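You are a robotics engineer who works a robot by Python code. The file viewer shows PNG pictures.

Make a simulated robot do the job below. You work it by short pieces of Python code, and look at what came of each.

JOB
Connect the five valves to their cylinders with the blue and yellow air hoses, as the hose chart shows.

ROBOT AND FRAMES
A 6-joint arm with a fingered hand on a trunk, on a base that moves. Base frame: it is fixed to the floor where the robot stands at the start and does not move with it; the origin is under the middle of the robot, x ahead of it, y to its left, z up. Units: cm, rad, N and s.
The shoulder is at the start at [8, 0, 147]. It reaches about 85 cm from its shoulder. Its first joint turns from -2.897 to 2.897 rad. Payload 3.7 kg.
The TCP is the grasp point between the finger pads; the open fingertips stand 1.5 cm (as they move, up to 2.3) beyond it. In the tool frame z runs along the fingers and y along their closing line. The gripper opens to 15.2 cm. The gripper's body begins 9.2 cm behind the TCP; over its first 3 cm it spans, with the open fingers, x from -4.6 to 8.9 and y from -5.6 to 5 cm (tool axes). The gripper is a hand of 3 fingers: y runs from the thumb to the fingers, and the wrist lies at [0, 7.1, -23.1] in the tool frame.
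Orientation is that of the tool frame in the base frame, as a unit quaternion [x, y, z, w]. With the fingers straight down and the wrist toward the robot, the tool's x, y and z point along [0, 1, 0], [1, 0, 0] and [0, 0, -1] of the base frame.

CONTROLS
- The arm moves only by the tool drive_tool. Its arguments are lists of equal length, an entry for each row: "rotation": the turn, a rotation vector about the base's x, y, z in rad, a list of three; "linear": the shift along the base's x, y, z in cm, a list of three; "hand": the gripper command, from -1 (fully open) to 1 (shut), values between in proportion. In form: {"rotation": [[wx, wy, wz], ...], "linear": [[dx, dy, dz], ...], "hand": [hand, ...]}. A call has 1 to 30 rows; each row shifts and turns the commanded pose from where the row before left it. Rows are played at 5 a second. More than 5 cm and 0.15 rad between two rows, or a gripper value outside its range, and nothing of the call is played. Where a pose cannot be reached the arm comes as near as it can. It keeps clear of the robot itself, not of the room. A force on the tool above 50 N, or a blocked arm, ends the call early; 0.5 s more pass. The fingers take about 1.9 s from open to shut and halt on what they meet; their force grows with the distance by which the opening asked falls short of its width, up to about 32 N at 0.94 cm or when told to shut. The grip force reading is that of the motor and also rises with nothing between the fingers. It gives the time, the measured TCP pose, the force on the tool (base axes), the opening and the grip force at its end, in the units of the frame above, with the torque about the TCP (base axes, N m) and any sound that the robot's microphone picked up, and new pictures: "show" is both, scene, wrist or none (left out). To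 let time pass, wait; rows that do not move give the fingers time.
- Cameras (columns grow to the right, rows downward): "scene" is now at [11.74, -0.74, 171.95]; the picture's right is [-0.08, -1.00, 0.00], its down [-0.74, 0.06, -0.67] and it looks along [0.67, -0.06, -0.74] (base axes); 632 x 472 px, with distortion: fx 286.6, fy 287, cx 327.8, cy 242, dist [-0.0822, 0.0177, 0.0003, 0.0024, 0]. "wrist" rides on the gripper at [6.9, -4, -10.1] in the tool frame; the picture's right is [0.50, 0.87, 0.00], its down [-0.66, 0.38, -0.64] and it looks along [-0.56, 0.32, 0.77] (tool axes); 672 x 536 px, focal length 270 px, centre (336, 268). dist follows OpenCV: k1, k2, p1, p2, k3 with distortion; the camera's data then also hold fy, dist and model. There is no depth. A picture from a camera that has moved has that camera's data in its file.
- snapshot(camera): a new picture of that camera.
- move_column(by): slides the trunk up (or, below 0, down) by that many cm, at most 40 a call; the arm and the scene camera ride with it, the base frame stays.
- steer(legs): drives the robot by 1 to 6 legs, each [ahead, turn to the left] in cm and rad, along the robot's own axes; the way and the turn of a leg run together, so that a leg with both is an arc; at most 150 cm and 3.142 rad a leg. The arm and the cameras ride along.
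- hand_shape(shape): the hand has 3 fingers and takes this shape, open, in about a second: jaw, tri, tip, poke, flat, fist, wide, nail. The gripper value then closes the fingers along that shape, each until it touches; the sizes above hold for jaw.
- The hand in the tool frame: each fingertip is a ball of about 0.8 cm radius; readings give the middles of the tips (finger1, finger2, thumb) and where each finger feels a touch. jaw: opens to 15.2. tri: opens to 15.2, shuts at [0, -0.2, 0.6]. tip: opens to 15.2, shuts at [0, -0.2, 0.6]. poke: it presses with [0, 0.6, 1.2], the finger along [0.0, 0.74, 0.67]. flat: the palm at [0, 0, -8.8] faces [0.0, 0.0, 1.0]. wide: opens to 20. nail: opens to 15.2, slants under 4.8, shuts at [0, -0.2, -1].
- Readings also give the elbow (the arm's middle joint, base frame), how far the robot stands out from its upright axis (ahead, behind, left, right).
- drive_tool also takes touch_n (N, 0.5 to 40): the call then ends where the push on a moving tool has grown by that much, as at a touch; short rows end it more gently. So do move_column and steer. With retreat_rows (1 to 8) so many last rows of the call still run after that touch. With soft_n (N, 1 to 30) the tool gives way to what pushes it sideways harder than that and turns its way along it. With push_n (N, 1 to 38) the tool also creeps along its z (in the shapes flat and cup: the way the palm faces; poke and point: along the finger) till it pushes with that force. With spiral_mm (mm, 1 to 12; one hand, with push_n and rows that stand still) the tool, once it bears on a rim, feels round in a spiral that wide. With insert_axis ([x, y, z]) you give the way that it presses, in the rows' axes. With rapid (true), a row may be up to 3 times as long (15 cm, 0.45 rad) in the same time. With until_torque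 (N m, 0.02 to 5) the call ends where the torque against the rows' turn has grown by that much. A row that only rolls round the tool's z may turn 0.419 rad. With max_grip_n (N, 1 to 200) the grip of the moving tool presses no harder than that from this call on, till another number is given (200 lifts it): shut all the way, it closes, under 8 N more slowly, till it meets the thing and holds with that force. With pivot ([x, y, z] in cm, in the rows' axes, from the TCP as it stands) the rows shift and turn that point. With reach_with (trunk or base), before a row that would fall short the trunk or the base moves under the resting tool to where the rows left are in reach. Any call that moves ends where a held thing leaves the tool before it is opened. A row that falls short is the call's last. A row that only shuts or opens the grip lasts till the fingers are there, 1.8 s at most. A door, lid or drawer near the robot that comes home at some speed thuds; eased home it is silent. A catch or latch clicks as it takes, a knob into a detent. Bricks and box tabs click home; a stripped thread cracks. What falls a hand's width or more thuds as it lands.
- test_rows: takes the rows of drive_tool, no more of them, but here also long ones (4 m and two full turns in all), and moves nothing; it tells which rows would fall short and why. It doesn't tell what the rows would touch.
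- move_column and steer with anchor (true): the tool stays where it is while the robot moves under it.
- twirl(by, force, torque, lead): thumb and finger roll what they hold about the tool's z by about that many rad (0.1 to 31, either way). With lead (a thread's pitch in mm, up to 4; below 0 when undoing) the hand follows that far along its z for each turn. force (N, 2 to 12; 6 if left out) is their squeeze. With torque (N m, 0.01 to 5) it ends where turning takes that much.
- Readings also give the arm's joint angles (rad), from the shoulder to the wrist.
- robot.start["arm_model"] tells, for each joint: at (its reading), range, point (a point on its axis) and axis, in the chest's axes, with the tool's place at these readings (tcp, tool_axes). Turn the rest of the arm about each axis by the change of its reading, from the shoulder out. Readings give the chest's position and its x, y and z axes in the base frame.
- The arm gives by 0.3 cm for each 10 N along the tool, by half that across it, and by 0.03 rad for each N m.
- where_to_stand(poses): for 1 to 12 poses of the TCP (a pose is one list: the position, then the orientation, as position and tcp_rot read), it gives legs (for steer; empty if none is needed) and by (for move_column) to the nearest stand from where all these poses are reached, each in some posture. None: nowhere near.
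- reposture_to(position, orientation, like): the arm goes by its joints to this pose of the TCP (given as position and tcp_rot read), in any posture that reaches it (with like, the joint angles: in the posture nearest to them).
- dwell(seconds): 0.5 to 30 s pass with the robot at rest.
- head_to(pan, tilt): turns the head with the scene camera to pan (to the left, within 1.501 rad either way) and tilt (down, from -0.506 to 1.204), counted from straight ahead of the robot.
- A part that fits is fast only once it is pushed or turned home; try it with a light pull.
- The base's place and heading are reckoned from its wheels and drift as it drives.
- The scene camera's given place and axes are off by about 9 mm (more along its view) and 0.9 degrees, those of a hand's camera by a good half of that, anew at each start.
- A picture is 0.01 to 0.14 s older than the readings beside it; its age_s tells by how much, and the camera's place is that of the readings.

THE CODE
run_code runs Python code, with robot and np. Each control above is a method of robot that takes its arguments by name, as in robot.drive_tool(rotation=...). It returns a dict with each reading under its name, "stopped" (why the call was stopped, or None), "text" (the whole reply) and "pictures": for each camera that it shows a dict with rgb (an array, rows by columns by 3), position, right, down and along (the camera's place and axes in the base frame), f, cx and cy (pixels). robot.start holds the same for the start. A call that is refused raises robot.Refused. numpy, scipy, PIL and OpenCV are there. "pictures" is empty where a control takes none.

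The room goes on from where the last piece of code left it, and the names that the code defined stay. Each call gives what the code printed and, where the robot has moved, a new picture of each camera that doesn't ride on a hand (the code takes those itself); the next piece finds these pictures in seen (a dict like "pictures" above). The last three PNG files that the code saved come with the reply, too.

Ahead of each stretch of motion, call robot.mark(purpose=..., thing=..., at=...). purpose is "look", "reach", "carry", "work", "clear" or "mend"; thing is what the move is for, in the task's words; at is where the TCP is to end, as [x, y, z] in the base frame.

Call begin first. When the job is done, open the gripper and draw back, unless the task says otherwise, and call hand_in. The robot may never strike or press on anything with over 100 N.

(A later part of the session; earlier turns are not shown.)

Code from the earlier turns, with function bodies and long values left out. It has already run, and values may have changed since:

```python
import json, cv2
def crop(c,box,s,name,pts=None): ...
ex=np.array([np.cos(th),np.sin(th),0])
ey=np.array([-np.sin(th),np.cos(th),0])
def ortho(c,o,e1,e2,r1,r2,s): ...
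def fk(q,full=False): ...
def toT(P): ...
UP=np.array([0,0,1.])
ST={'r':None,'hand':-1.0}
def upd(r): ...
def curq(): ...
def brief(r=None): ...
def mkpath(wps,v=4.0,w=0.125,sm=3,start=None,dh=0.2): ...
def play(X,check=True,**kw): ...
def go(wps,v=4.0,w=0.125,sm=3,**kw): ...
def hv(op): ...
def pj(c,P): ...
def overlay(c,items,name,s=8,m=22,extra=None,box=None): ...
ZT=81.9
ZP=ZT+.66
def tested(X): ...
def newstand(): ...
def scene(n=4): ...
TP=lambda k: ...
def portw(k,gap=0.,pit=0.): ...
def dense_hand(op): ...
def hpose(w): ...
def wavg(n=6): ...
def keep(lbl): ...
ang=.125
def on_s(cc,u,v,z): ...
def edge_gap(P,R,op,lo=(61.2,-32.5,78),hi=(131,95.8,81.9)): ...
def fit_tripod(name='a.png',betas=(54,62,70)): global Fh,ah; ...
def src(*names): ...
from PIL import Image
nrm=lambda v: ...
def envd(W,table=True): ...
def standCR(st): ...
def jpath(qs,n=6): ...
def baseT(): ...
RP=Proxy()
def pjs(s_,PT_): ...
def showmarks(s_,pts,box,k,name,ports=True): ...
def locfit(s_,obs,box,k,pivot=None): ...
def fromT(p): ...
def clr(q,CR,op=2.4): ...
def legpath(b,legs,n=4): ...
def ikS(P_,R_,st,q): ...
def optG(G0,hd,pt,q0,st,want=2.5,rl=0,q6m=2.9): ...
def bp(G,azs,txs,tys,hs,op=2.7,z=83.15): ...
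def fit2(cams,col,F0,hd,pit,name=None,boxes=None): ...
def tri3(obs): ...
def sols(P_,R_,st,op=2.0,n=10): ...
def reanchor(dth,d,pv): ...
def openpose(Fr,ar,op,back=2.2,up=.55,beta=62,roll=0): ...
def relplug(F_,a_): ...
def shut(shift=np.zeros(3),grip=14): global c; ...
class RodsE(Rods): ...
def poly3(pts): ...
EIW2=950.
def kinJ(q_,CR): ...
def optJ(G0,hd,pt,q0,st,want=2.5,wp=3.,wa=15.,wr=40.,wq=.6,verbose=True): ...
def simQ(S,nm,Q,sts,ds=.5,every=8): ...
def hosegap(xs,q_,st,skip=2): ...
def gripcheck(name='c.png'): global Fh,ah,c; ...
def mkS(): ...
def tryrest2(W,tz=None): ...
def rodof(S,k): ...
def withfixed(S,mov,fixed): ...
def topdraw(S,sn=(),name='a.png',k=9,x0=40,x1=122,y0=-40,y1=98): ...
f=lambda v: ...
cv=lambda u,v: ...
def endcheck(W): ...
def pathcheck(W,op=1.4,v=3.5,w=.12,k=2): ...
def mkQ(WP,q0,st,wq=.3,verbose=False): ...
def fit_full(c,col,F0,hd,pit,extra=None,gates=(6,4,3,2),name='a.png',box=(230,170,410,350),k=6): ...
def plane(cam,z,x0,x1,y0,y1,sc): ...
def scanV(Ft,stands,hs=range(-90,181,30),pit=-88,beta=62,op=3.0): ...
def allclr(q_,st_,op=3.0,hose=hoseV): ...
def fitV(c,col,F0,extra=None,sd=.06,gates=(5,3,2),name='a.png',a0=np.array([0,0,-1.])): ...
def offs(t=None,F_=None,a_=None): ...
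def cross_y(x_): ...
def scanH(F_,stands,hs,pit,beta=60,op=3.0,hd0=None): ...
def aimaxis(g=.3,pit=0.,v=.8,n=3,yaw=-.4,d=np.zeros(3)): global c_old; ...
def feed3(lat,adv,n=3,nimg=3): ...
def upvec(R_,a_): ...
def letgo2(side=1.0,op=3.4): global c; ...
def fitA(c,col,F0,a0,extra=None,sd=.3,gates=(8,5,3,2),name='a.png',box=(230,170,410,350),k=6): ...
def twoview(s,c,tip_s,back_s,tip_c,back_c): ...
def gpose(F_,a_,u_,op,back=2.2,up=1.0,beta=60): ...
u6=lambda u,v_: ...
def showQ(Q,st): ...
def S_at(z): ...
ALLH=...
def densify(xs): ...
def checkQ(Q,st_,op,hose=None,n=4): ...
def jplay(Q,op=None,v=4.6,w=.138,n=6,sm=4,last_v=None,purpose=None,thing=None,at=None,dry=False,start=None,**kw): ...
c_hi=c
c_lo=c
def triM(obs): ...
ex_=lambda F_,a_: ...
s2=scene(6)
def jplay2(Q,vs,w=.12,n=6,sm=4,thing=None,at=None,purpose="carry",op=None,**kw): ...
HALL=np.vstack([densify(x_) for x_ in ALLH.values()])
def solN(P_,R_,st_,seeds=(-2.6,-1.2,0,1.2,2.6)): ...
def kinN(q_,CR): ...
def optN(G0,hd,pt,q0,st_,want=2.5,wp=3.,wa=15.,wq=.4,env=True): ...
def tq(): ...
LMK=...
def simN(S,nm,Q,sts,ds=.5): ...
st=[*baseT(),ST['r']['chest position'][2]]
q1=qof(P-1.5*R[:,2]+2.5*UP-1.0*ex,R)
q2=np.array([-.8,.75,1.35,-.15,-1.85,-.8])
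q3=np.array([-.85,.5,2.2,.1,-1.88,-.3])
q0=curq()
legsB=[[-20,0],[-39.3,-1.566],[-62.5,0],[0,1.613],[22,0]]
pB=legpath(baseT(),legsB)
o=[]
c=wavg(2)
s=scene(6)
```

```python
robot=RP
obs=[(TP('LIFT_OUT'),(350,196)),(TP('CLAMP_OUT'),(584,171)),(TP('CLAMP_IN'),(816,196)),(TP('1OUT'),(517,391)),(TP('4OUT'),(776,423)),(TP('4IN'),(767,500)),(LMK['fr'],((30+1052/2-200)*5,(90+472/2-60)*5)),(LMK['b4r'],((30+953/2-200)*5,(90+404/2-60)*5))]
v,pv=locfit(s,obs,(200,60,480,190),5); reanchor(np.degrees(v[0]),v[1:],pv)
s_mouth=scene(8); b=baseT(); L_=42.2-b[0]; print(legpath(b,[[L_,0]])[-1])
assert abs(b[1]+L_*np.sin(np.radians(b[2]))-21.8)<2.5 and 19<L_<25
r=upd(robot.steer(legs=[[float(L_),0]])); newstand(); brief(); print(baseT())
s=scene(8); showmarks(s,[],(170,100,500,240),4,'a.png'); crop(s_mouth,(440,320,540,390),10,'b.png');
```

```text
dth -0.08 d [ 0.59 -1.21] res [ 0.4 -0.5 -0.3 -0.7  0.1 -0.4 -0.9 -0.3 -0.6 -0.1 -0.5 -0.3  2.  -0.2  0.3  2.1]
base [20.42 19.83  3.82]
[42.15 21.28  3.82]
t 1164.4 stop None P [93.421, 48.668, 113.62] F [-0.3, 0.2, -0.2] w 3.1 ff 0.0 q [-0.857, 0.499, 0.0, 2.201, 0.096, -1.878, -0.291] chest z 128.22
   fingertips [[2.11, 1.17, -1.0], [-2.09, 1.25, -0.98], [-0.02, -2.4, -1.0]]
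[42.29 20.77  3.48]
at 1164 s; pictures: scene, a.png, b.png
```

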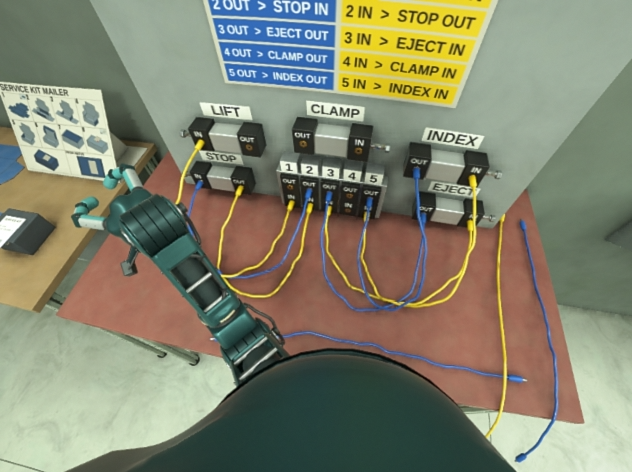

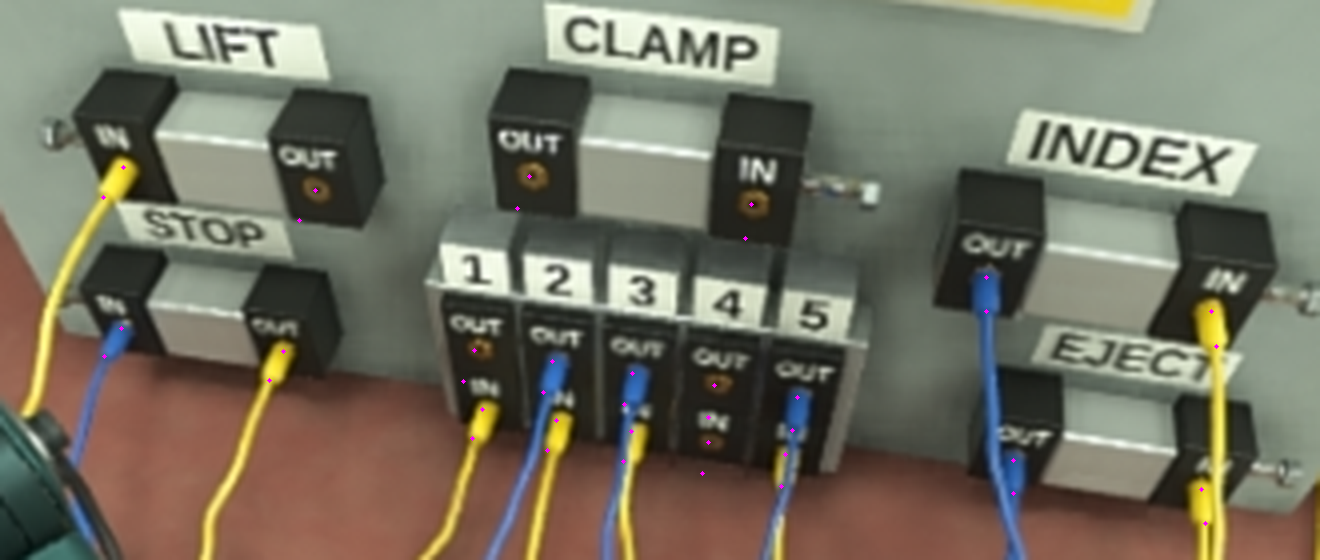

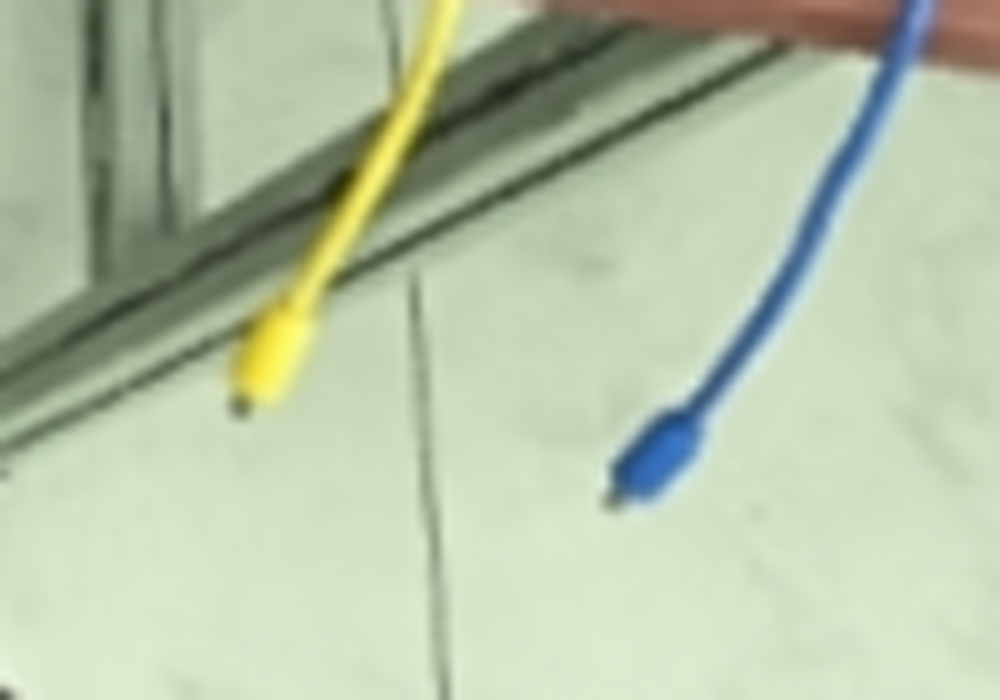

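```python
robot=RP
def planeimg(s_,x_,ys,zs,k=6):
    Y_,Z_=np.meshgrid(np.arange(ys[1],ys[0],-1/k),np.arange(zs[1],zs[0],-1/k)); W=np.c_[np.full(Y_.size,x_),Y_.ravel(),Z_.ravel()]
    uv=pjs(s_,W).astype(np.float32).reshape(*Y_.shape,2); return cv2.remap(s_['rgb'],uv[...,0],uv[...,1],cv2.INTER_CUBIC)
obs=[]
for k_ in ('LIFT_OUT','CLAMP_OUT','CLAMP_IN','1OUT','4OUT','4IN','INDEX_OUT','INDEX_IN','STOP_OUT'):
    p_=TP(k_); A=planeimg(s2,p_[0],(p_[1]-2,p_[1]+2),(p_[2]-1,p_[2]+3.5),10); B=planeimg(s,p_[0],(p_[1]-4,p_[1]+4),(p_[2]-3,p_[2]+5.5),10)
    m=cv2.matchTemplate(B,A,cv2.TM_CCOEFF_NORMED); j,i=np.unravel_index(m.argmax(),m.shape); dy,dz=-(i-20)/10,-(j-20)/10
    obs.append((p_,pjs(s,p_+[0,dy,dz])[0]+.5)); print(k_,dy,dz,round(float(m.max()),2))
for nm_,(u,v_),zz_ in (('b4r',(516,379),ZP),('b4',(310,340),ZP),('yb',(503,300),ZP)):
    p_=on_s(s2,u,v_,zz_); f=lambda s_,r_:ortho(s_,fromT([p_[0]+r_,p_[1]+r_,zz_]),-ey,-ex,(0,2*r_),(0,2*r_),10)
    if nm_=='b4r':
        m=cv2.matchTemplate(f(s,6),f(s2,4),cv2.TM_CCOEFF_NORMED); j,i=np.unravel_index(m.argmax(),m.shape); dy,dx=-(i-20)/10,-(j-20)/10; print(nm_,p_,dx,dy,m.max())
        obs+= [(p_,pjs(s,p_+[dx,dy,0])[0]+.5)]*2
v,pv=locfit(s,obs,(0,0,632,472),1)
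```

```text
LIFT_OUT -0.3 0.4 0.93
CLAMP_OUT -0.1 0.5 0.93
CLAMP_IN 0.0 0.5 0.97
1OUT -0.2 0.6 0.96
4OUT 0.0 0.7 0.98
4IN 0.0 0.7 0.99
INDEX_OUT 0.2 0.6 0.98
INDEX_IN 0.3 0.6 0.99
STOP_OUT -0.3 0.6 0.96
b4r [ 67.72 -18.73  82.56] 0.7 0.1 0.9428858
dth -0.06 d [-0.64  0.01] res [-0.2 -0.4  0.1  0.  -0.1 -0.1 -0.1 -0.2 -0.1  0.  -0.  -0.2 -0.   0.1 -0.3  0.   0.  -0.2  0.4  0.2  0.4  0.2]
at 1164 s; pictures: none, as the robot has not moved
```

```python
robot=RP
reanchor(np.degrees(v[0]),v[1:],pv); st=[*baseT(),ST['r']['chest position'][2]]; s=scene(8); s_lane=s
t1=triM([('c',c_hi,(394.5,348.9)),('c',c_lo,(397.3,382.8)),('s',s_mouth,(463.5,360))]); t2=triM([('c',c_hi,(377.6,386.7)),('c',c_lo,(378.4,429.8)),('s',s_mouth,(469.5,350.5))])
Yba=(t1-t2)/np.linalg.norm(t1-t2); YbF=t2+2.86*Yba; print(np.linalg.norm(t1-t2),YbF,ang(Yba))
crop(s,(490,420,560,472),14,'a.png')
scanH(YbF,[st],(-30,-15,0,15,30),ang(Yba)[1],hd0=ang(Yba)[0],beta=60)
scanH(YbF,[st],(-30,-15,0,15,30),ang(Yba)[1],hd0=ang(Yba)[0],beta=72)
```

```text
base [41.65 20.79  3.42]
[ 52.22 -14.17  68.26] [0.24, 0.3, 0.54]
[ 54.13 -14.3   72.05] [0.21, 0.24, 0.45]
4.241849627255666 [ 52.84 -14.21  69.49] [176.31 -63.29]
[np.float64(41.65464610646332), np.float64(20.78888077077524), np.float64(3.4190739754989465), 128.22]
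    (-30, [1.69, 0.22, 1.45, 0.56, -1.5, 2.25], 8.1, 3.04)
    (-15, [1.68, 0.1, 1.62, 0.51, -1.31, 2.41], 8.2, 3.78)
    (0, [1.65, -0.02, 1.74, 0.39, -1.09, 2.61], 7.7, 3.88)
    (15, [1.57, -0.13, 1.81, 0.17, -0.86, 2.92], 6.8, 3.4)
    (30, [1.44, -0.19, 1.82, -0.26, -0.71, -2.84], 5.4, 2.5)
[np.float64(41.65464610646332), np.float64(20.78888077077524), np.float64(3.4190739754989465), 128.22]
    (-30, [1.56, 0.17, 1.56, 0.36, -1.45, 2.29], 6.0, 0.97)
    (-15, [1.53, 0.08, 1.67, 0.26, -1.28, 2.5], 5.7, 1.3)
    (0, [1.48, -0.0, 1.75, 0.09, -1.11, 2.77], 5.2, 1.36)
    (30, [1.3, -0.1, 1.77, -0.51, -0.95, -2.71], 3.5, 0.73)
at 1164 s; pictures: a.png
```

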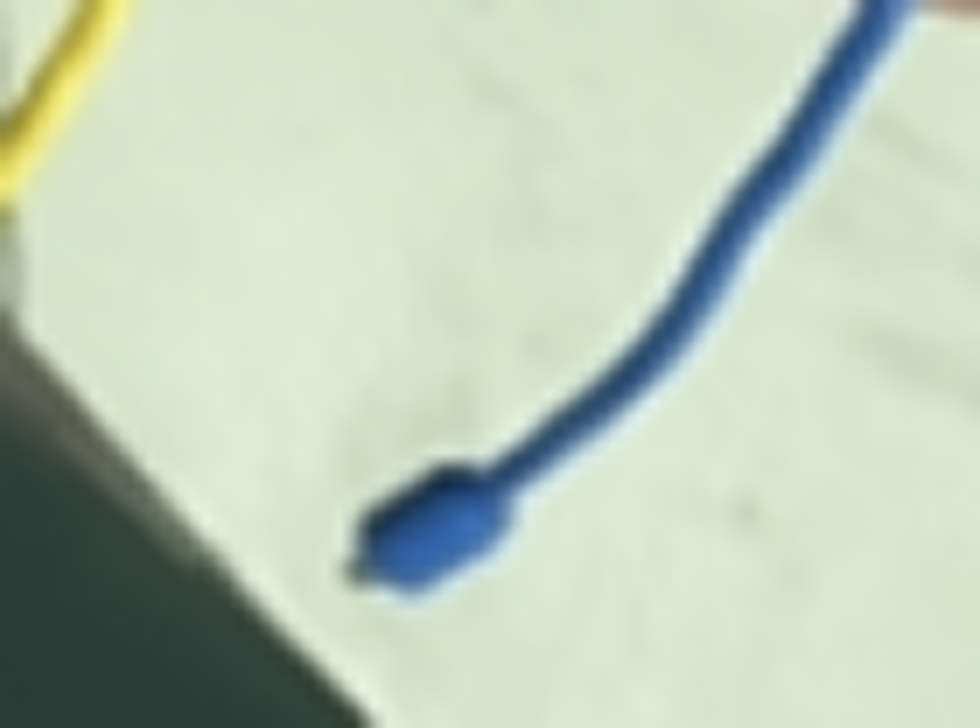

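```python
robot=RP
ST['shape']='jaw'; COL='Y'; Fh=np.array([.3,.1,2.05]); ah=nrm(np.array([.27,.15,.95]))
tB=triM([('s',s_mouth,(500.7,369.5)),('s',s,(515,460.2))]); bB=triM([('s',s_mouth,(508.8,361.3)),('s',s,(525,454.3))]); Bca=(tB-bB)/np.linalg.norm(tB-bB); BcF=bB+2.86*Bca; print(BcF,ang(Bca),np.linalg.norm(tB-bB))
tbB=[tuple(on_s(s,u,v_,ZT+.35)) for u,v_ in ((557,400),(555,365),(549,340),(547,310),(537,280),(528,245),(522,221))]; print(np.round(tbB,1))
Bc0=poly3([BcF,BcF-2.9*Bca,(56,-26,77),(61.8,-26.3,82.4)]+tbB[1:]); 
tbY=[tuple(on_s(s,u,v_,ZT+.35)) for u,v_ in ((505,380),(505,345),(500,300),(499,260),(503,215))]
Yb0=poly3([YbF,YbF-2.9*Yba,(56.5,-14.4,77.3),(61.8,-14.8,82.4)]+tbY); print(np.round(tbY,1))
ALLH['Bc']=Bc0; ALLH['Yb']=Yb0; HALL=np.vstack([densify(x_) for x_ in ALLH.values()])
q0=curq(); print(allclr(q0,st,15.2,HALL),{k:round(float(v),1) for k,v in clr(q0,standCR(st),15.2).items() if v<12})
Pg,Rg=openpose(fromT(YbF),fromT(Yba),5.,back=2.2,up=1.2,beta=64,roll=-15); ug=upvec(Rg,fromT(Yba)); print('ug',toT(ug))
qg=ikS(Pg,Rg,st,np.array([1.65,.1,1.62,.5,-1.3,2.4])); qpre=ikS(Pg+5*ug-1.5*UP,Rg,st,qg[0]); qhi=ikS(Pg+9*ug+14*UP,Rg,st,qpre[0]); print(qg,qpre,qhi)
Q=[q0,np.array([-.1,.7,2.42,.1,-1.85,.5]),np.array([.9,.5,2.3,.3,-1.85,1.55]),qhi[0],qpre[0]]
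checkQ(Q,st,5.,n=6); print('first leg with the hand wide open'); checkQ(Q[:2],st,12.,n=6)
```

```text
[ 51.82 -24.79  68.12] [0.03, 0.03]
[ 53.39 -25.18  71.89] [0.03, 0.03]
[ 52.3  -24.91  69.26] [166.13 -66.87] 4.104679977825546
[[ 64.7 -27.9  82.2]
 [ 72.3 -29.1  82.2]
 [ 78.2 -28.9  82.2]
 [ 86.1 -30.1  82.2]
 [ 94.6 -29.2  82.2]
 [106.  -29.   82.2]
 [114.9 -28.9  82.2]]
[[ 67.3 -16.5  82.2]
 [ 75.3 -17.6  82.2]
 [ 86.9 -17.9  82.2]
 [ 99.2 -19.3  82.2]
 [116.1 -23.1  82.2]]
(np.float64(13.7), np.float64(21.8), np.float64(15.0), np.float64(14.0)) {}
ug [-0.88 -0.2   0.43]
(array([ 1.65,  0.09,  1.64,  0.43, -1.3 ,  2.43]), np.float64(0.0), 'cam-table', np.float64(-2.5)) (array([ 1.77,  0.13,  1.61,  0.48, -1.37,  2.32]), np.float64(0.0), 'cam-table', np.float64(-1.8)) (array([ 1.87,  0.34,  2.01,  0.54, -1.95,  2.54]), np.float64(0.0), 'arm-table', np.float64(15.3))
[-0.1   0.7   2.42  0.1  -1.85  0.5 ] [102.  27. 132.] [ 7. 33.] -36 armT,handT,hand-hose,arm-hose,env [14.4 28.2 15.7 14.2  6.8] hand-board
[ 0.9   0.5   2.3   0.3  -1.85  1.55] [ 82. -19. 110.] [-78. -11.] 9 armT,handT,hand-hose,arm-hose,env [13.8 25.1 11.2 12.3  5.9] hand-board
[ 1.87  0.34  2.01  0.54 -1.95  2.54] [ 46. -16.  89.] [171. -71.] -20 armT,handT,hand-hose,arm-hose,env [12.7 11.2 11.4 14.3 12.7] arm-table
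[ 1.77  0.13  1.61  0.48 -1.37  2.32] [ 49. -15.  72.] [171. -71.] -20 armT,handT,hand-hose,arm-hose,env [11.4  7.5  3.3 10.6 -1.8] cam-table
first leg with the hand wide open
[-0.1   0.7   2.42  0.1  -1.85  0.5 ] [102.  27. 132.] [ 7. 33.] -36 armT,handT,hand-hose,arm-hose,env [14.4 26.6 13.  14.2  5.7] hand-board
at 1164 s; pictures: none, as the robot has not moved
```

```python
robot=RP
robot.mark(purpose="reach",thing="the yellow hose's plug (valve 4 IN)",at=Pg.tolist())
r=upd(robot.hand_shape(shape='jaw')); ST['hand']=-1.
Q[3]=ikS(Pg+9*ug+12*UP,Rg,st,qpre[0])[0]
ps=jpath(Q,6); W=[(P_,R_,-1+(hv(5.)+1)*min(1,(i+1)/6),4.7 if i<21 else 3.) for i,(P_,R_) in enumerate(ps)]
X=mkpath(W,w=.138,sm=4); print(len(X)); r=play(tested(X)); brief()
c=wavg(4); c_pre=c
overlay(c,[(fromT(YbF),fromT(Yba))],'a.png',5,box=(210,180,410,380))
```

```text
46
t 1175.1 stop None P [43.91, -26.067, 72.19] F [-0.01, 1.0, -0.3] w 5.19 ff 0.1 q [1.773, 0.124, 0.0, 1.627, 0.475, -1.375, 2.323] chest z 128.23
   fingertips [[2.81, 1.76, 0.61], [-2.95, 1.74, 0.57], [-0.01, -3.41, 0.57]]
   joints allow a turn about the tool's z of [0.524, -1.222]
at 1175 s; pictures: scene, a.png
```

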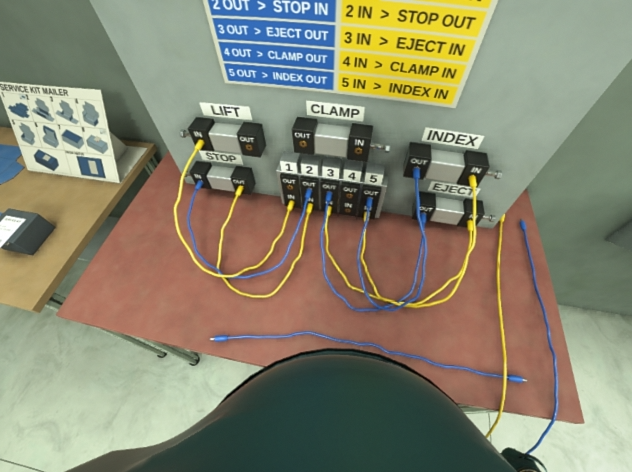

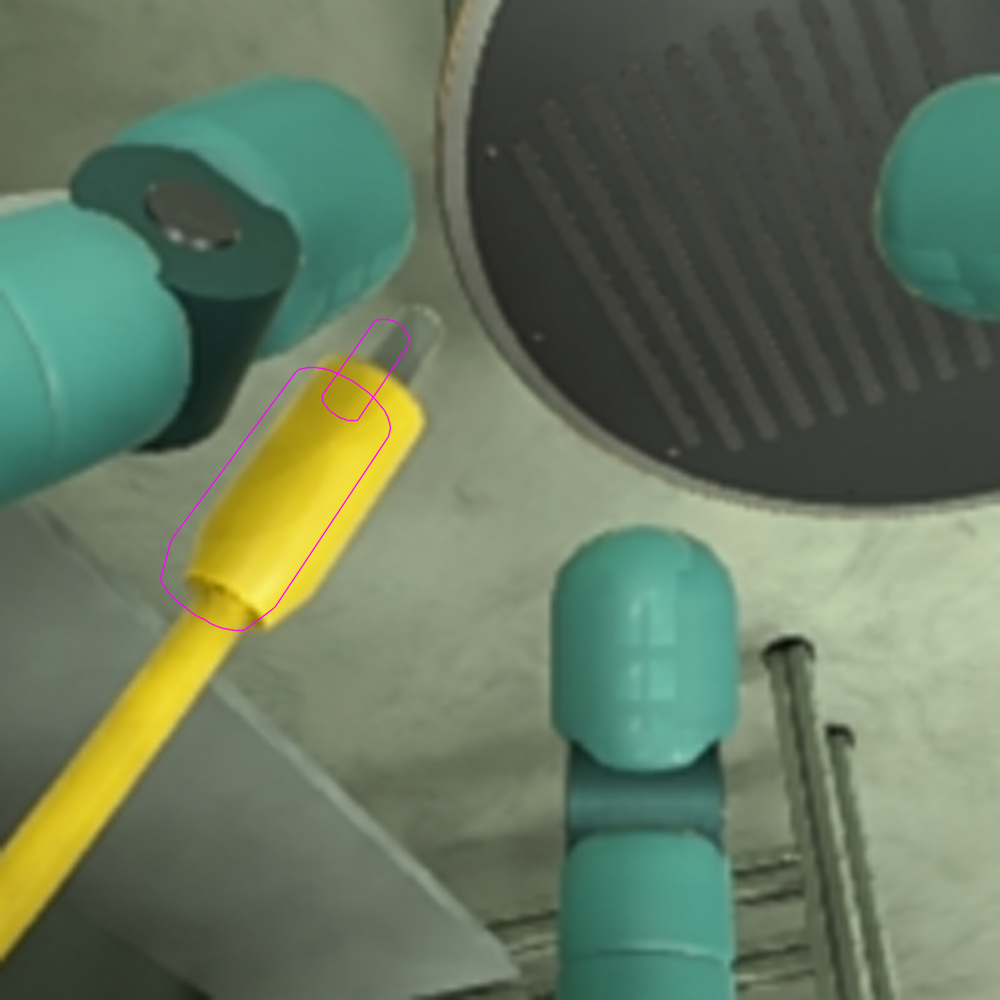

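```python
robot=RP
F2,a2=fitA(c,'Y',YbF+[-.4,0,0],Yba,sd=.15,box=(230,220,330,320),k=9); relplug(F2,a2)
tip_c=pj(c,F2+1.3*a2)[0]; bk_c=pj(c,F2-2.86*a2)[0]; print(tip_c,bk_c)
t1=triM([('c',c_hi,(394.5,348.9)),('c',c_lo,(397.3,382.8)),('c',c,tip_c)]); t2=triM([('c',c_hi,(377.6,386.7)),('c',c_lo,(378.4,429.8)),('c',c,bk_c)])
a_=(t1-t2)/np.linalg.norm(t1-t2); print(np.linalg.norm(t1-t2),t2+2.86*a_,ang(a_)); relplug(fromT(t2+2.86*a_),fromT(a_));
```

```text
[ 52.3  -14.43  69.75] [-0.47  0.02 -0.88] [177. -62.] 151 30
left -0.14 up -2.71 back 0.85 beta 62.9 skew -0.2
[294.89 242.99] [255.79 298.85]
[ 51.96 -14.07  68.14] [0.06, 0.02, 0.07]
[ 54.   -14.09  71.88] [0.04, 0.02, 0.03]
4.257077112818214 [ 52.63 -14.08  69.36] [179.52 -61.43]
left -0.42 up -3.25 back 0.99 beta 62.0 skew 0.7
at 1175 s; pictures: a.png
```

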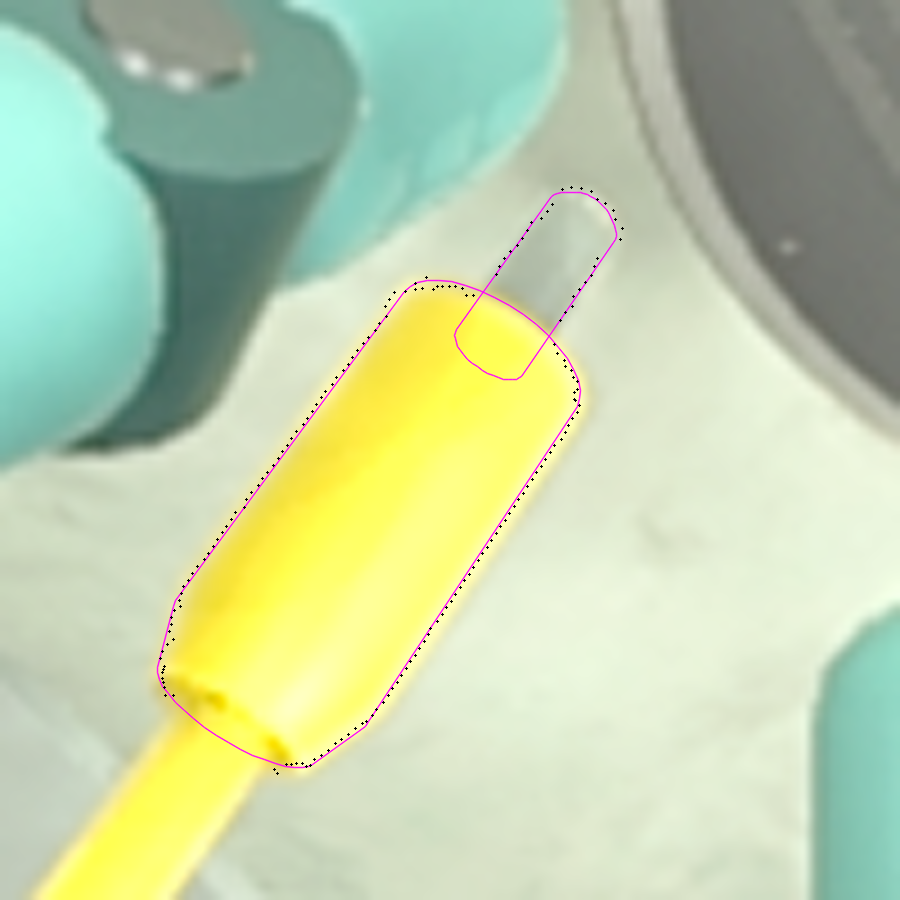

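```python
robot=RP
F2=(F2+fromT(t2+2.86*a_))/2; a2=nrm(a2+fromT(a_))
Pg,Rg=gpose(F2,a2,ug,3.0,back=2.2,up=1.17,beta=65); ug=upvec(Rg,a2)
o=ikS(Pg,Rg,st,curq()); eg=edge_gap(Pg,Rg,3.0); print(o,eg,allclr(o[0],st,3.,densify(Bc0))); assert eg[0]>1.5
robot.mark(purpose="reach",thing="the yellow hose's plug (valve 4 IN)",at=Pg.tolist())
r=go([(Pg+3.4*ug,Rg,hv(3.2),1.0),(Pg,Rg,hv(3.2),1.0)],sm=2); brief()
c=wavg(4); c_near=c
F3,a3=fitA(c,'Y',toT(F2),toT(a2),sd=.1,box=(270,180,400,310),k=8); relplug(F3,a3)
t1=triM([('c',c_pre,tip_c),('c',c,pj(c,F3+1.3*a3)[0])]); t2=triM([('c',c_pre,bk_c),('c',c,pj(c,F3-2.86*a3)[0])]); a_=(t1-t2)/np.linalg.norm(t1-t2); print(np.linalg.norm(t1-t2)); relplug(fromT(t2+2.86*a_),fromT(a_));
```

```text
(array([ 1.61,  0.08,  1.66,  0.38, -1.29,  2.44]), np.float64(0.0), 'cam-table', np.float64(-2.2)) (np.float64(2.6), 27) (np.float64(6.9), np.float64(2.4), np.float64(5.2), np.float64(12.1))
t 1176.8 stop None P [48.698, -25.852, 71.65] F [-0.51, 0.69, 0.4] w 3.28 ff 0.0 q [1.606, 0.072, 0.0, 1.669, 0.377, -1.295, 2.454] chest z 128.23
   fingertips [[2.01, 1.26, 0.58], [-2.13, 1.16, 0.64], [-0.01, -2.41, 0.6]]
   joints allow a turn about the tool's z of [0.349, -1.396]
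[ 52.35 -14.59  70.1 ] [-0.43  0.06 -0.9 ] [172. -64.] 159 23
left 0.39 up 1.74 back 1.69 beta 67.8 skew -2.1
[ 51.81 -14.17  68.34] [0.04, 0.04]
[ 53.72 -14.37  72.19] [0.03, 0.03]
4.304010981667525
left 0.1 up 1.36 back 2.11 beta 67.0 skew -1.3
at 1177 s; pictures: scene, a.png
```

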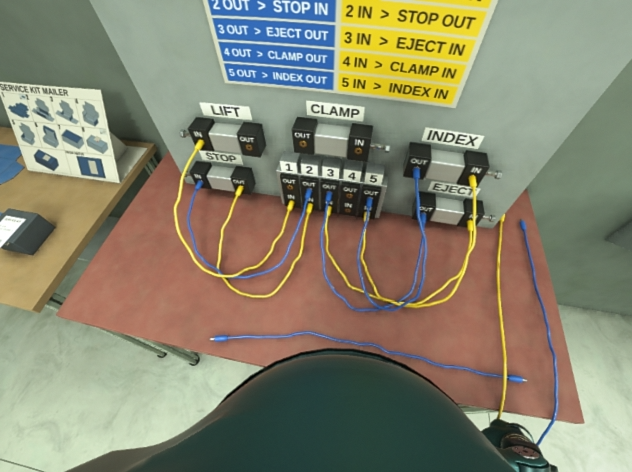

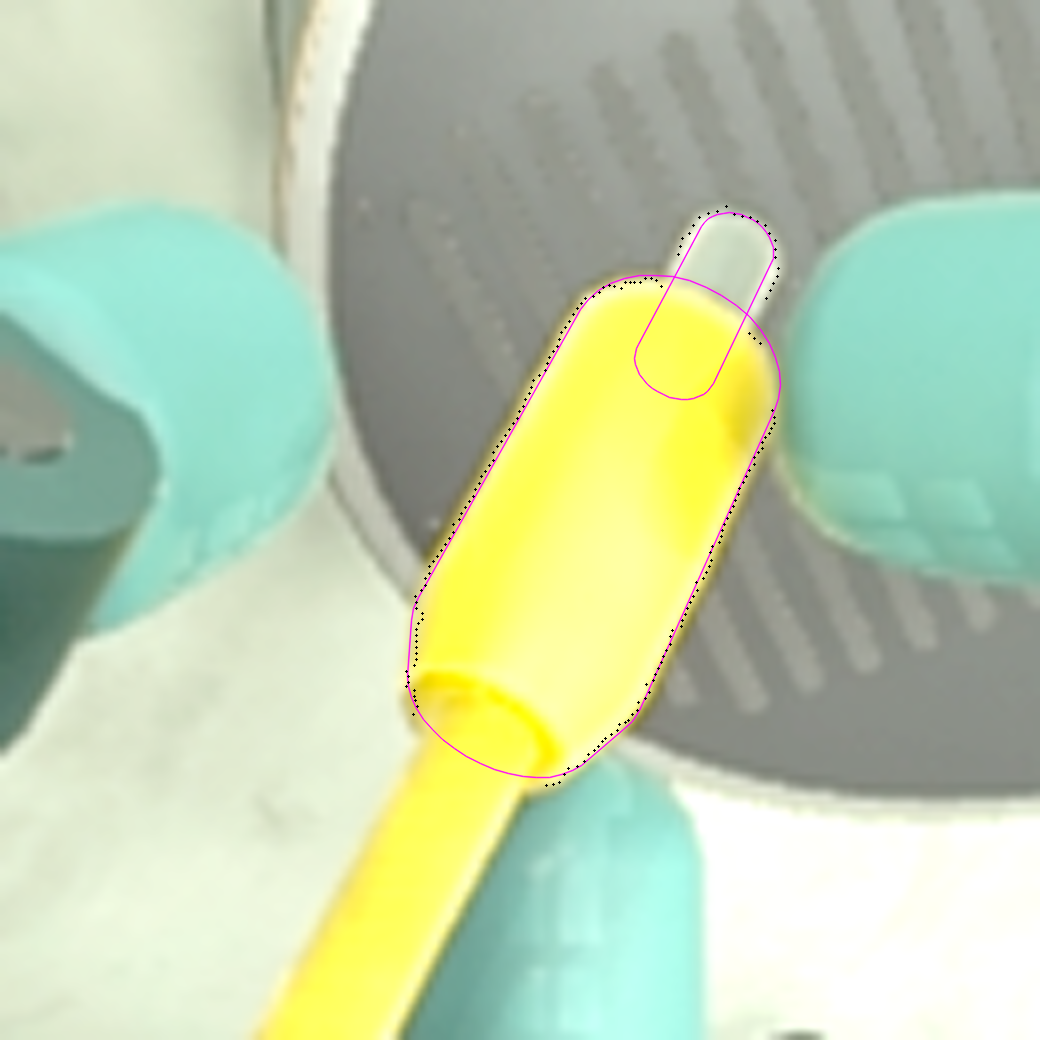

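```python
robot=RP
Fm=(F3+fromT(t2+2.86*a_))/2; am=nrm(a3+fromT(a_)); l_,u_,G=relplug(Fm,am); d=Fm-G
shift=l_*(d@l_)+u_*(d@u_-1.2)+am*(d@am-2.15); print(toT(shift))
r=upd(robot.drive_tool(rotation=[[0,0,0]]*3,linear=[list(shift),[0,0,0],[0,0,0]],hand=[hv(3.2),hv(2.3),hv(1.6)],max_grip_n=14)); ST['hand']=hv(1.6); brief(); tq()
c=wavg(4); F4,a4=fitA(c,'Y',toT(Fm),toT(am),sd=.1,box=(270,180,400,310),k=8); relplug(F4,a4); print('moved',toT(F4-F3))
```

```text
left 0.25 up 1.55 back 1.9 beta 67.4 skew -1.7
[-0.16 -0.33  0.34]
t 1178.4 stop None P [48.492, -26.175, 71.96] F [-1.01, 0.69, -1.1] w 2.11 ff 14.0 q [1.613, 0.082, 0.0, 1.67, 0.379, -1.309, 2.45] chest z 128.23
   mean force [0.05, 0.29, 0.51]
   fingertips [[1.1, 0.55, 0.29], [-1.06, 0.56, 0.33], [0.02, -1.44, 0.38]]
   touch [[0.65, 0.26, 0.49], [-0.57, 0.3, 0.16], [0.05, -0.88, 0.22]]
   joints allow a turn about the tool's z of [0.349, -1.222]
rad [1.23 1.2  1.44] dir [[-0.45, -0.29, 0.2], [0.49, -0.26, -0.17], [0.03, 0.56, -0.16]] ff 14.0
[ 52.63 -14.25  69.69] [-0.36  0.03 -0.93] [174. -69.] 60 17
left -0.23 up 0.43 back 2.21 beta 72.3 skew 0.4
moved [ 0.28  0.34 -0.4 ]
at 1178 s; pictures: scene, a.png
```

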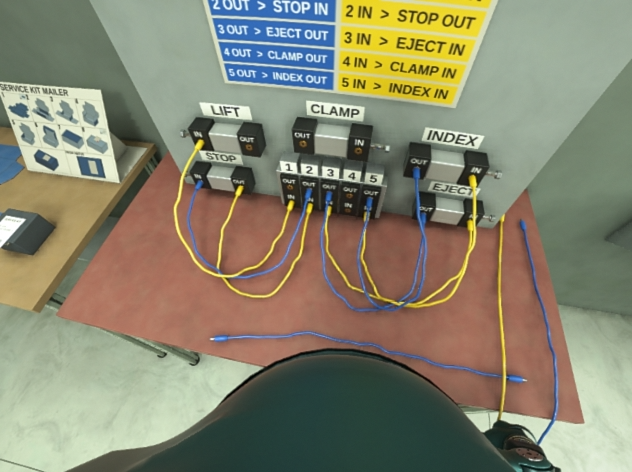

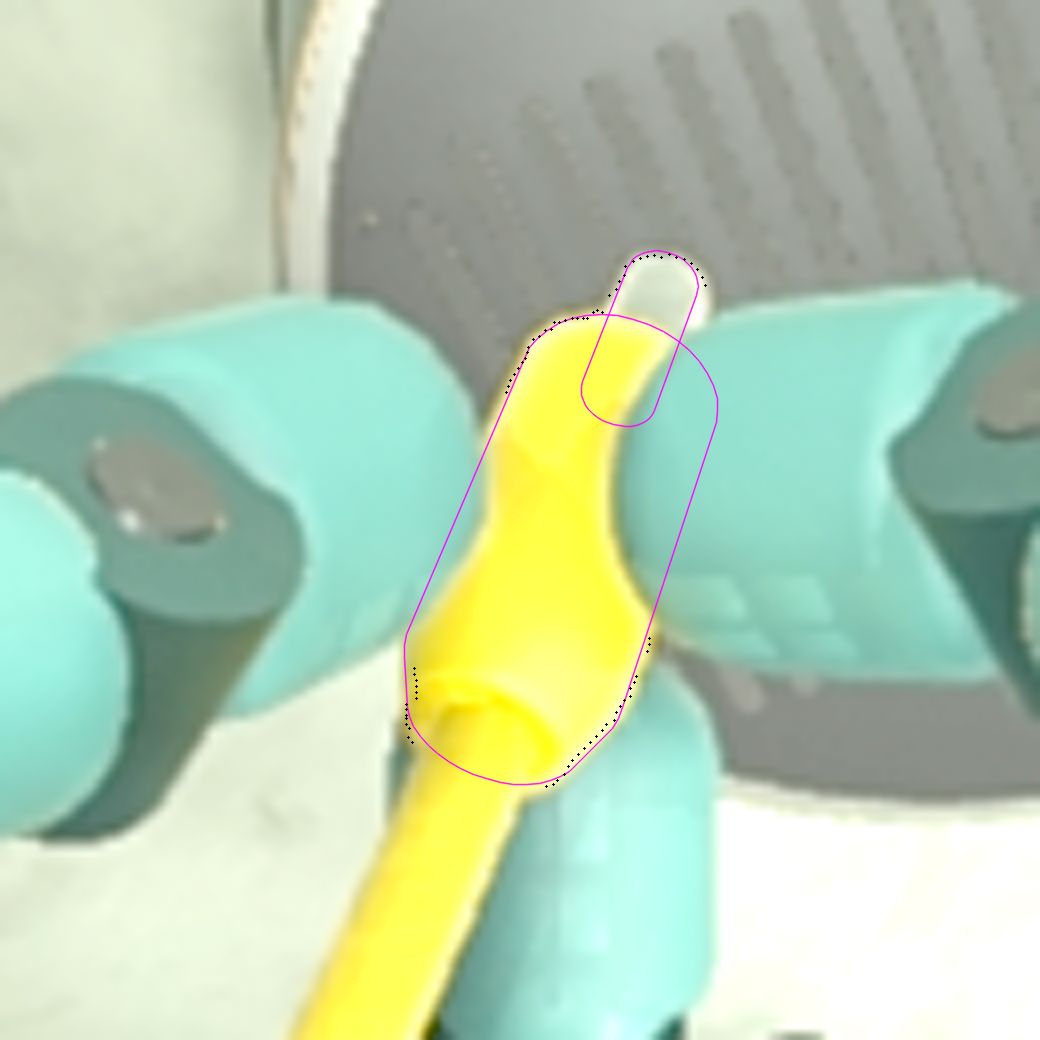

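```python
robot=RP
COL='Y'; CURP='4IN'; fit_tripod(betas=(64,72,80)); keep('tripod'); print(offs(),((Fh-np.array(ST['r']['fingertips']))@ah).round(2)); c_old=c
q0=curq(); G,a_,ro=kinJ(q0,standCR(st)); print(G,ang(a_),ro)
P_,R_=hpose(portw('4IN',3.8,-2)+[-.35,0,.9,0,0]); print(sols(P_,R_,st,1.4))
for y_ in (-10,-5,0,5):
    print('y',y_); scanH((55,y_,63.5),[st],(-50,-35,-20,0,20),-76,hd0=200,beta=64)
```

```text
inhand F [0.48 0.19 2.  ] a [0.23 0.17 0.96] beta 73.5 lat -1.7 d [1.18 1.31 1.32] back [1.43 1.89 1.93] n 54 17 rms 0.37
d23 2.27 offset(touch) 0.33 offset(fit) 0.66 top 1.23 True
world [ 52.58 -14.48  70.01] [167.56 -69.45]
[0.66 0.58 0.66] [1.43 1.89 1.93]
[ 53.4  -14.54  71.95] [167.42 -69.41] -23.829564100270105
[([0.16, -0.03, 1.88, 0.75, -1.18, 0.49], 7.0)]
y -10
[np.float64(41.65464610646332), np.float64(20.78888077077524), np.float64(3.4190739754989465), 128.22]
    (-50, [1.63, 0.37, 0.93, 0.64, -1.71, 1.53], 2.7, 0.6)
    (-35, [1.69, 0.25, 1.13, 0.72, -1.61, 1.68], 4.5, 1.78)
    (-20, [1.74, 0.14, 1.3, 0.77, -1.47, 1.82], 6.0, 2.79)
    (0, [1.78, -0.02, 1.47, 0.81, -1.23, 1.99], 6.9, 3.72)
    (20, [1.76, -0.16, 1.59, 0.8, -0.9, 2.18], 6.8, 4.07)
y -5
[np.float64(41.65464610646332), np.float64(20.78888077077524), np.float64(3.4190739754989465), 128.22]
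    (-50, [1.63, 0.19, 1.21, 0.65, -1.78, 1.59], 2.7, 0.6)
    (-35, [1.7, 0.09, 1.36, 0.72, -1.66, 1.71], 4.5, 1.78)
    (-20, [1.76, -0.02, 1.48, 0.77, -1.51, 1.83], 6.0, 2.79)
    (0, [1.81, -0.16, 1.62, 0.81, -1.25, 1.97], 6.9, 3.72)
    (20, [1.8, -0.3, 1.71, 0.83, -0.91, 2.13], 6.8, 4.07)
y 0
[np.float64(41.65464610646332), np.float64(20.78888077077524), np.float64(3.4190739754989465), 128.22]
    (-50, [1.62, 0.03, 1.42, 0.66, -1.82, 1.62], 2.7, 0.6)
    (-35, [1.71, -0.06, 1.53, 0.72, -1.69, 1.72], 4.5, 1.78)
    (-20, [1.79, -0.16, 1.63, 0.77, -1.53, 1.81], 6.0, 2.79)
    (0, [1.86, -0.3, 1.73, 0.82, -1.27, 1.92], 6.9, 3.72)
y 5
[np.float64(41.65464610646332), np.float64(20.78888077077524), np.float64(3.4190739754989465), 128.22]
    (-50, [1.62, -0.12, 1.58, 0.66, -1.83, 1.62], 2.7, 0.6)
    (-35, [1.73, -0.21, 1.67, 0.71, -1.7, 1.7], 4.5, 1.78)
    (-20, [1.83, -0.3, 1.75, 0.76, -1.54, 1.76], 5.9, 2.79)
at 1178 s; pictures: a.png
```

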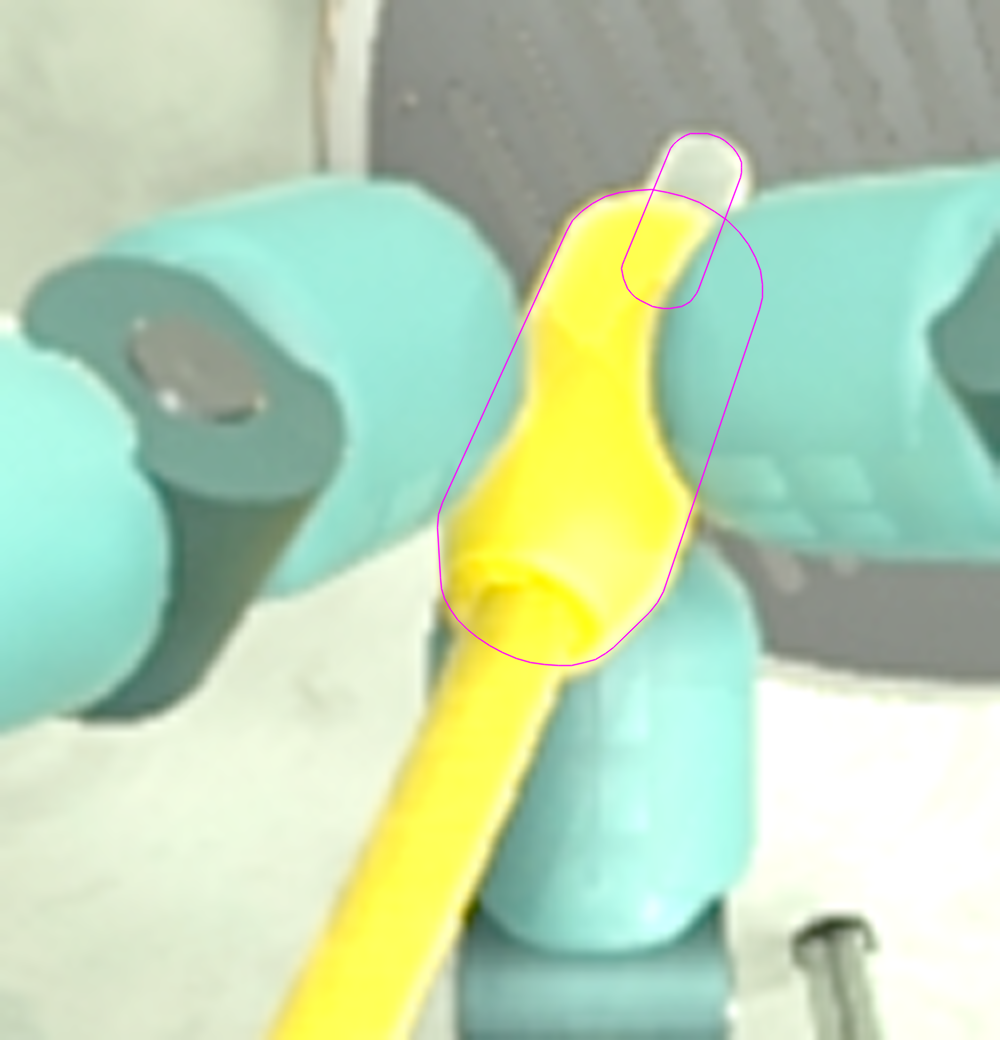

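```python
robot=RP
WP=[((46.5,-15,82),-180,-45),((46,-17,97),-172,-12),((56,-20,121),-145,18),((68,-22,146),-108,40),((66,-22,159),-100,48),((53,-22,157),-108,48),((52,-21,138),-105,42)]
Q1=mkQ(WP,q0,st,wq=.3); showQ(Q1,st)
S43=RodsE({'Yb':Yb0,'B4':ALLH['B4'],'Bc':Bc0},fixed=('B4','Bc'),eiw=EIW2); G,a_,ro=kinJ(q0,standCR(st)); S43.clamp('YbL',G+2*a_,a_)
for i in range(20): S43.step()
sn=simQ(S43,'YbL',Q1,[st]*len(Q1))
checkQ(Q1[:4],st,1.3,densify(Bc0))
topdraw(S43,sn)
```

```text
[ 1.61  0.08  1.67  0.38 -1.31  2.45] [ 53. -15.  72.] [167. -69.] -24 [7.3, 2.6]
[ 1.48  0.05  2.03 -0.14 -1.49  2.53] [ 47. -15.  82.] [-179.  -45.] -2 [10.2, 9.2]
[ 1.18  0.19  2.13 -0.73 -1.68  2.26] [ 46. -17.  97.] [-172.  -12.] 3 [9.7, 16.6]
[ 0.87  0.48  2.34 -0.99 -1.65  1.47] [ 56. -20. 121.] [-146.   18.] 4 [13.3, 34.0]
[ 0.82  1.04  2.33 -0.61 -1.77  0.74] [ 68. -22. 146.] [-111.   40.] -3 [27.7, 52.8]
[ 0.96  1.38  2.2  -0.4  -1.91  0.57] [ 66. -22. 159.] [-103.   49.] -9 [39.0, 63.0]
[ 1.22  1.3   2.35 -0.44 -1.92  0.47] [ 53. -22. 157.] [-119.   52.] -11 [36.4, 59.7]
[ 1.05  0.79  2.48 -0.92 -1.79  0.4 ] [ 53. -22. 138.] [-121.   42.] -32 [20.7, 45.8]
1 [ 47. -15.  82.] [-179.  -45.] load [-145.   16. -204.  520.  -42.] tail [115.7 -22.7  82.5] [-9.  1.]
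2 [ 46. -17.  97.] [-172.  -12.] load [-174.   21. -245.  573.  -53.] tail [111.  -22.   82.5] [-9.  1.]
3 [ 56. -20. 121.] [-146.   18.] load [-195.   27. -333.  716.  -61.] tail [104.7 -20.7  82.6] [-6.  2.]
4 [ 68. -22. 146.] [-111.   40.] load [-51.   8. -60. 256. -45.] tail [ 89.8 -19.8  82.5] [ -4. -40.]
5 [ 66. -22. 159.] [-103.   49.] load [-737.   66. -400.  620. -102.] tail [ 67.3 -19.2  89.8] [-19. -90.]
6 [ 53. -22. 157.] [-119.   52.] load [-66.   2. -55. 211.  -6.] tail [ 56.  -19.8  87.8] [ -4. -89.]
7 [ 53. -22. 138.] [-121.   42.] load [-64.   1. -61. 243.  -3.] tail [ 54.5 -19.3  69.3] [-73. -90.]
[ 1.48  0.05  2.03 -0.14 -1.49  2.53] [ 47. -15.  82.] [-179.  -45.] -2 armT,handT,hand-hose,arm-hose,env [ 8.5  3.6  6.1 13.6  0.8] cam-table
[ 1.18  0.19  2.13 -0.73 -1.68  2.26] [ 46. -17.  97.] [-172.  -12.] 3 armT,handT,hand-hose,arm-hose,env [ 9.7 10.5 11.4 19.4  9.7] arm-table
[ 0.87  0.48  2.34 -0.99 -1.65  1.47] [ 56. -20. 121.] [-146.   18.] 4 armT,handT,hand-hose,arm-hose,env [10.1 20.6 20.9 27.2 10.1] arm-table
at 1178 s; pictures: a.png
```

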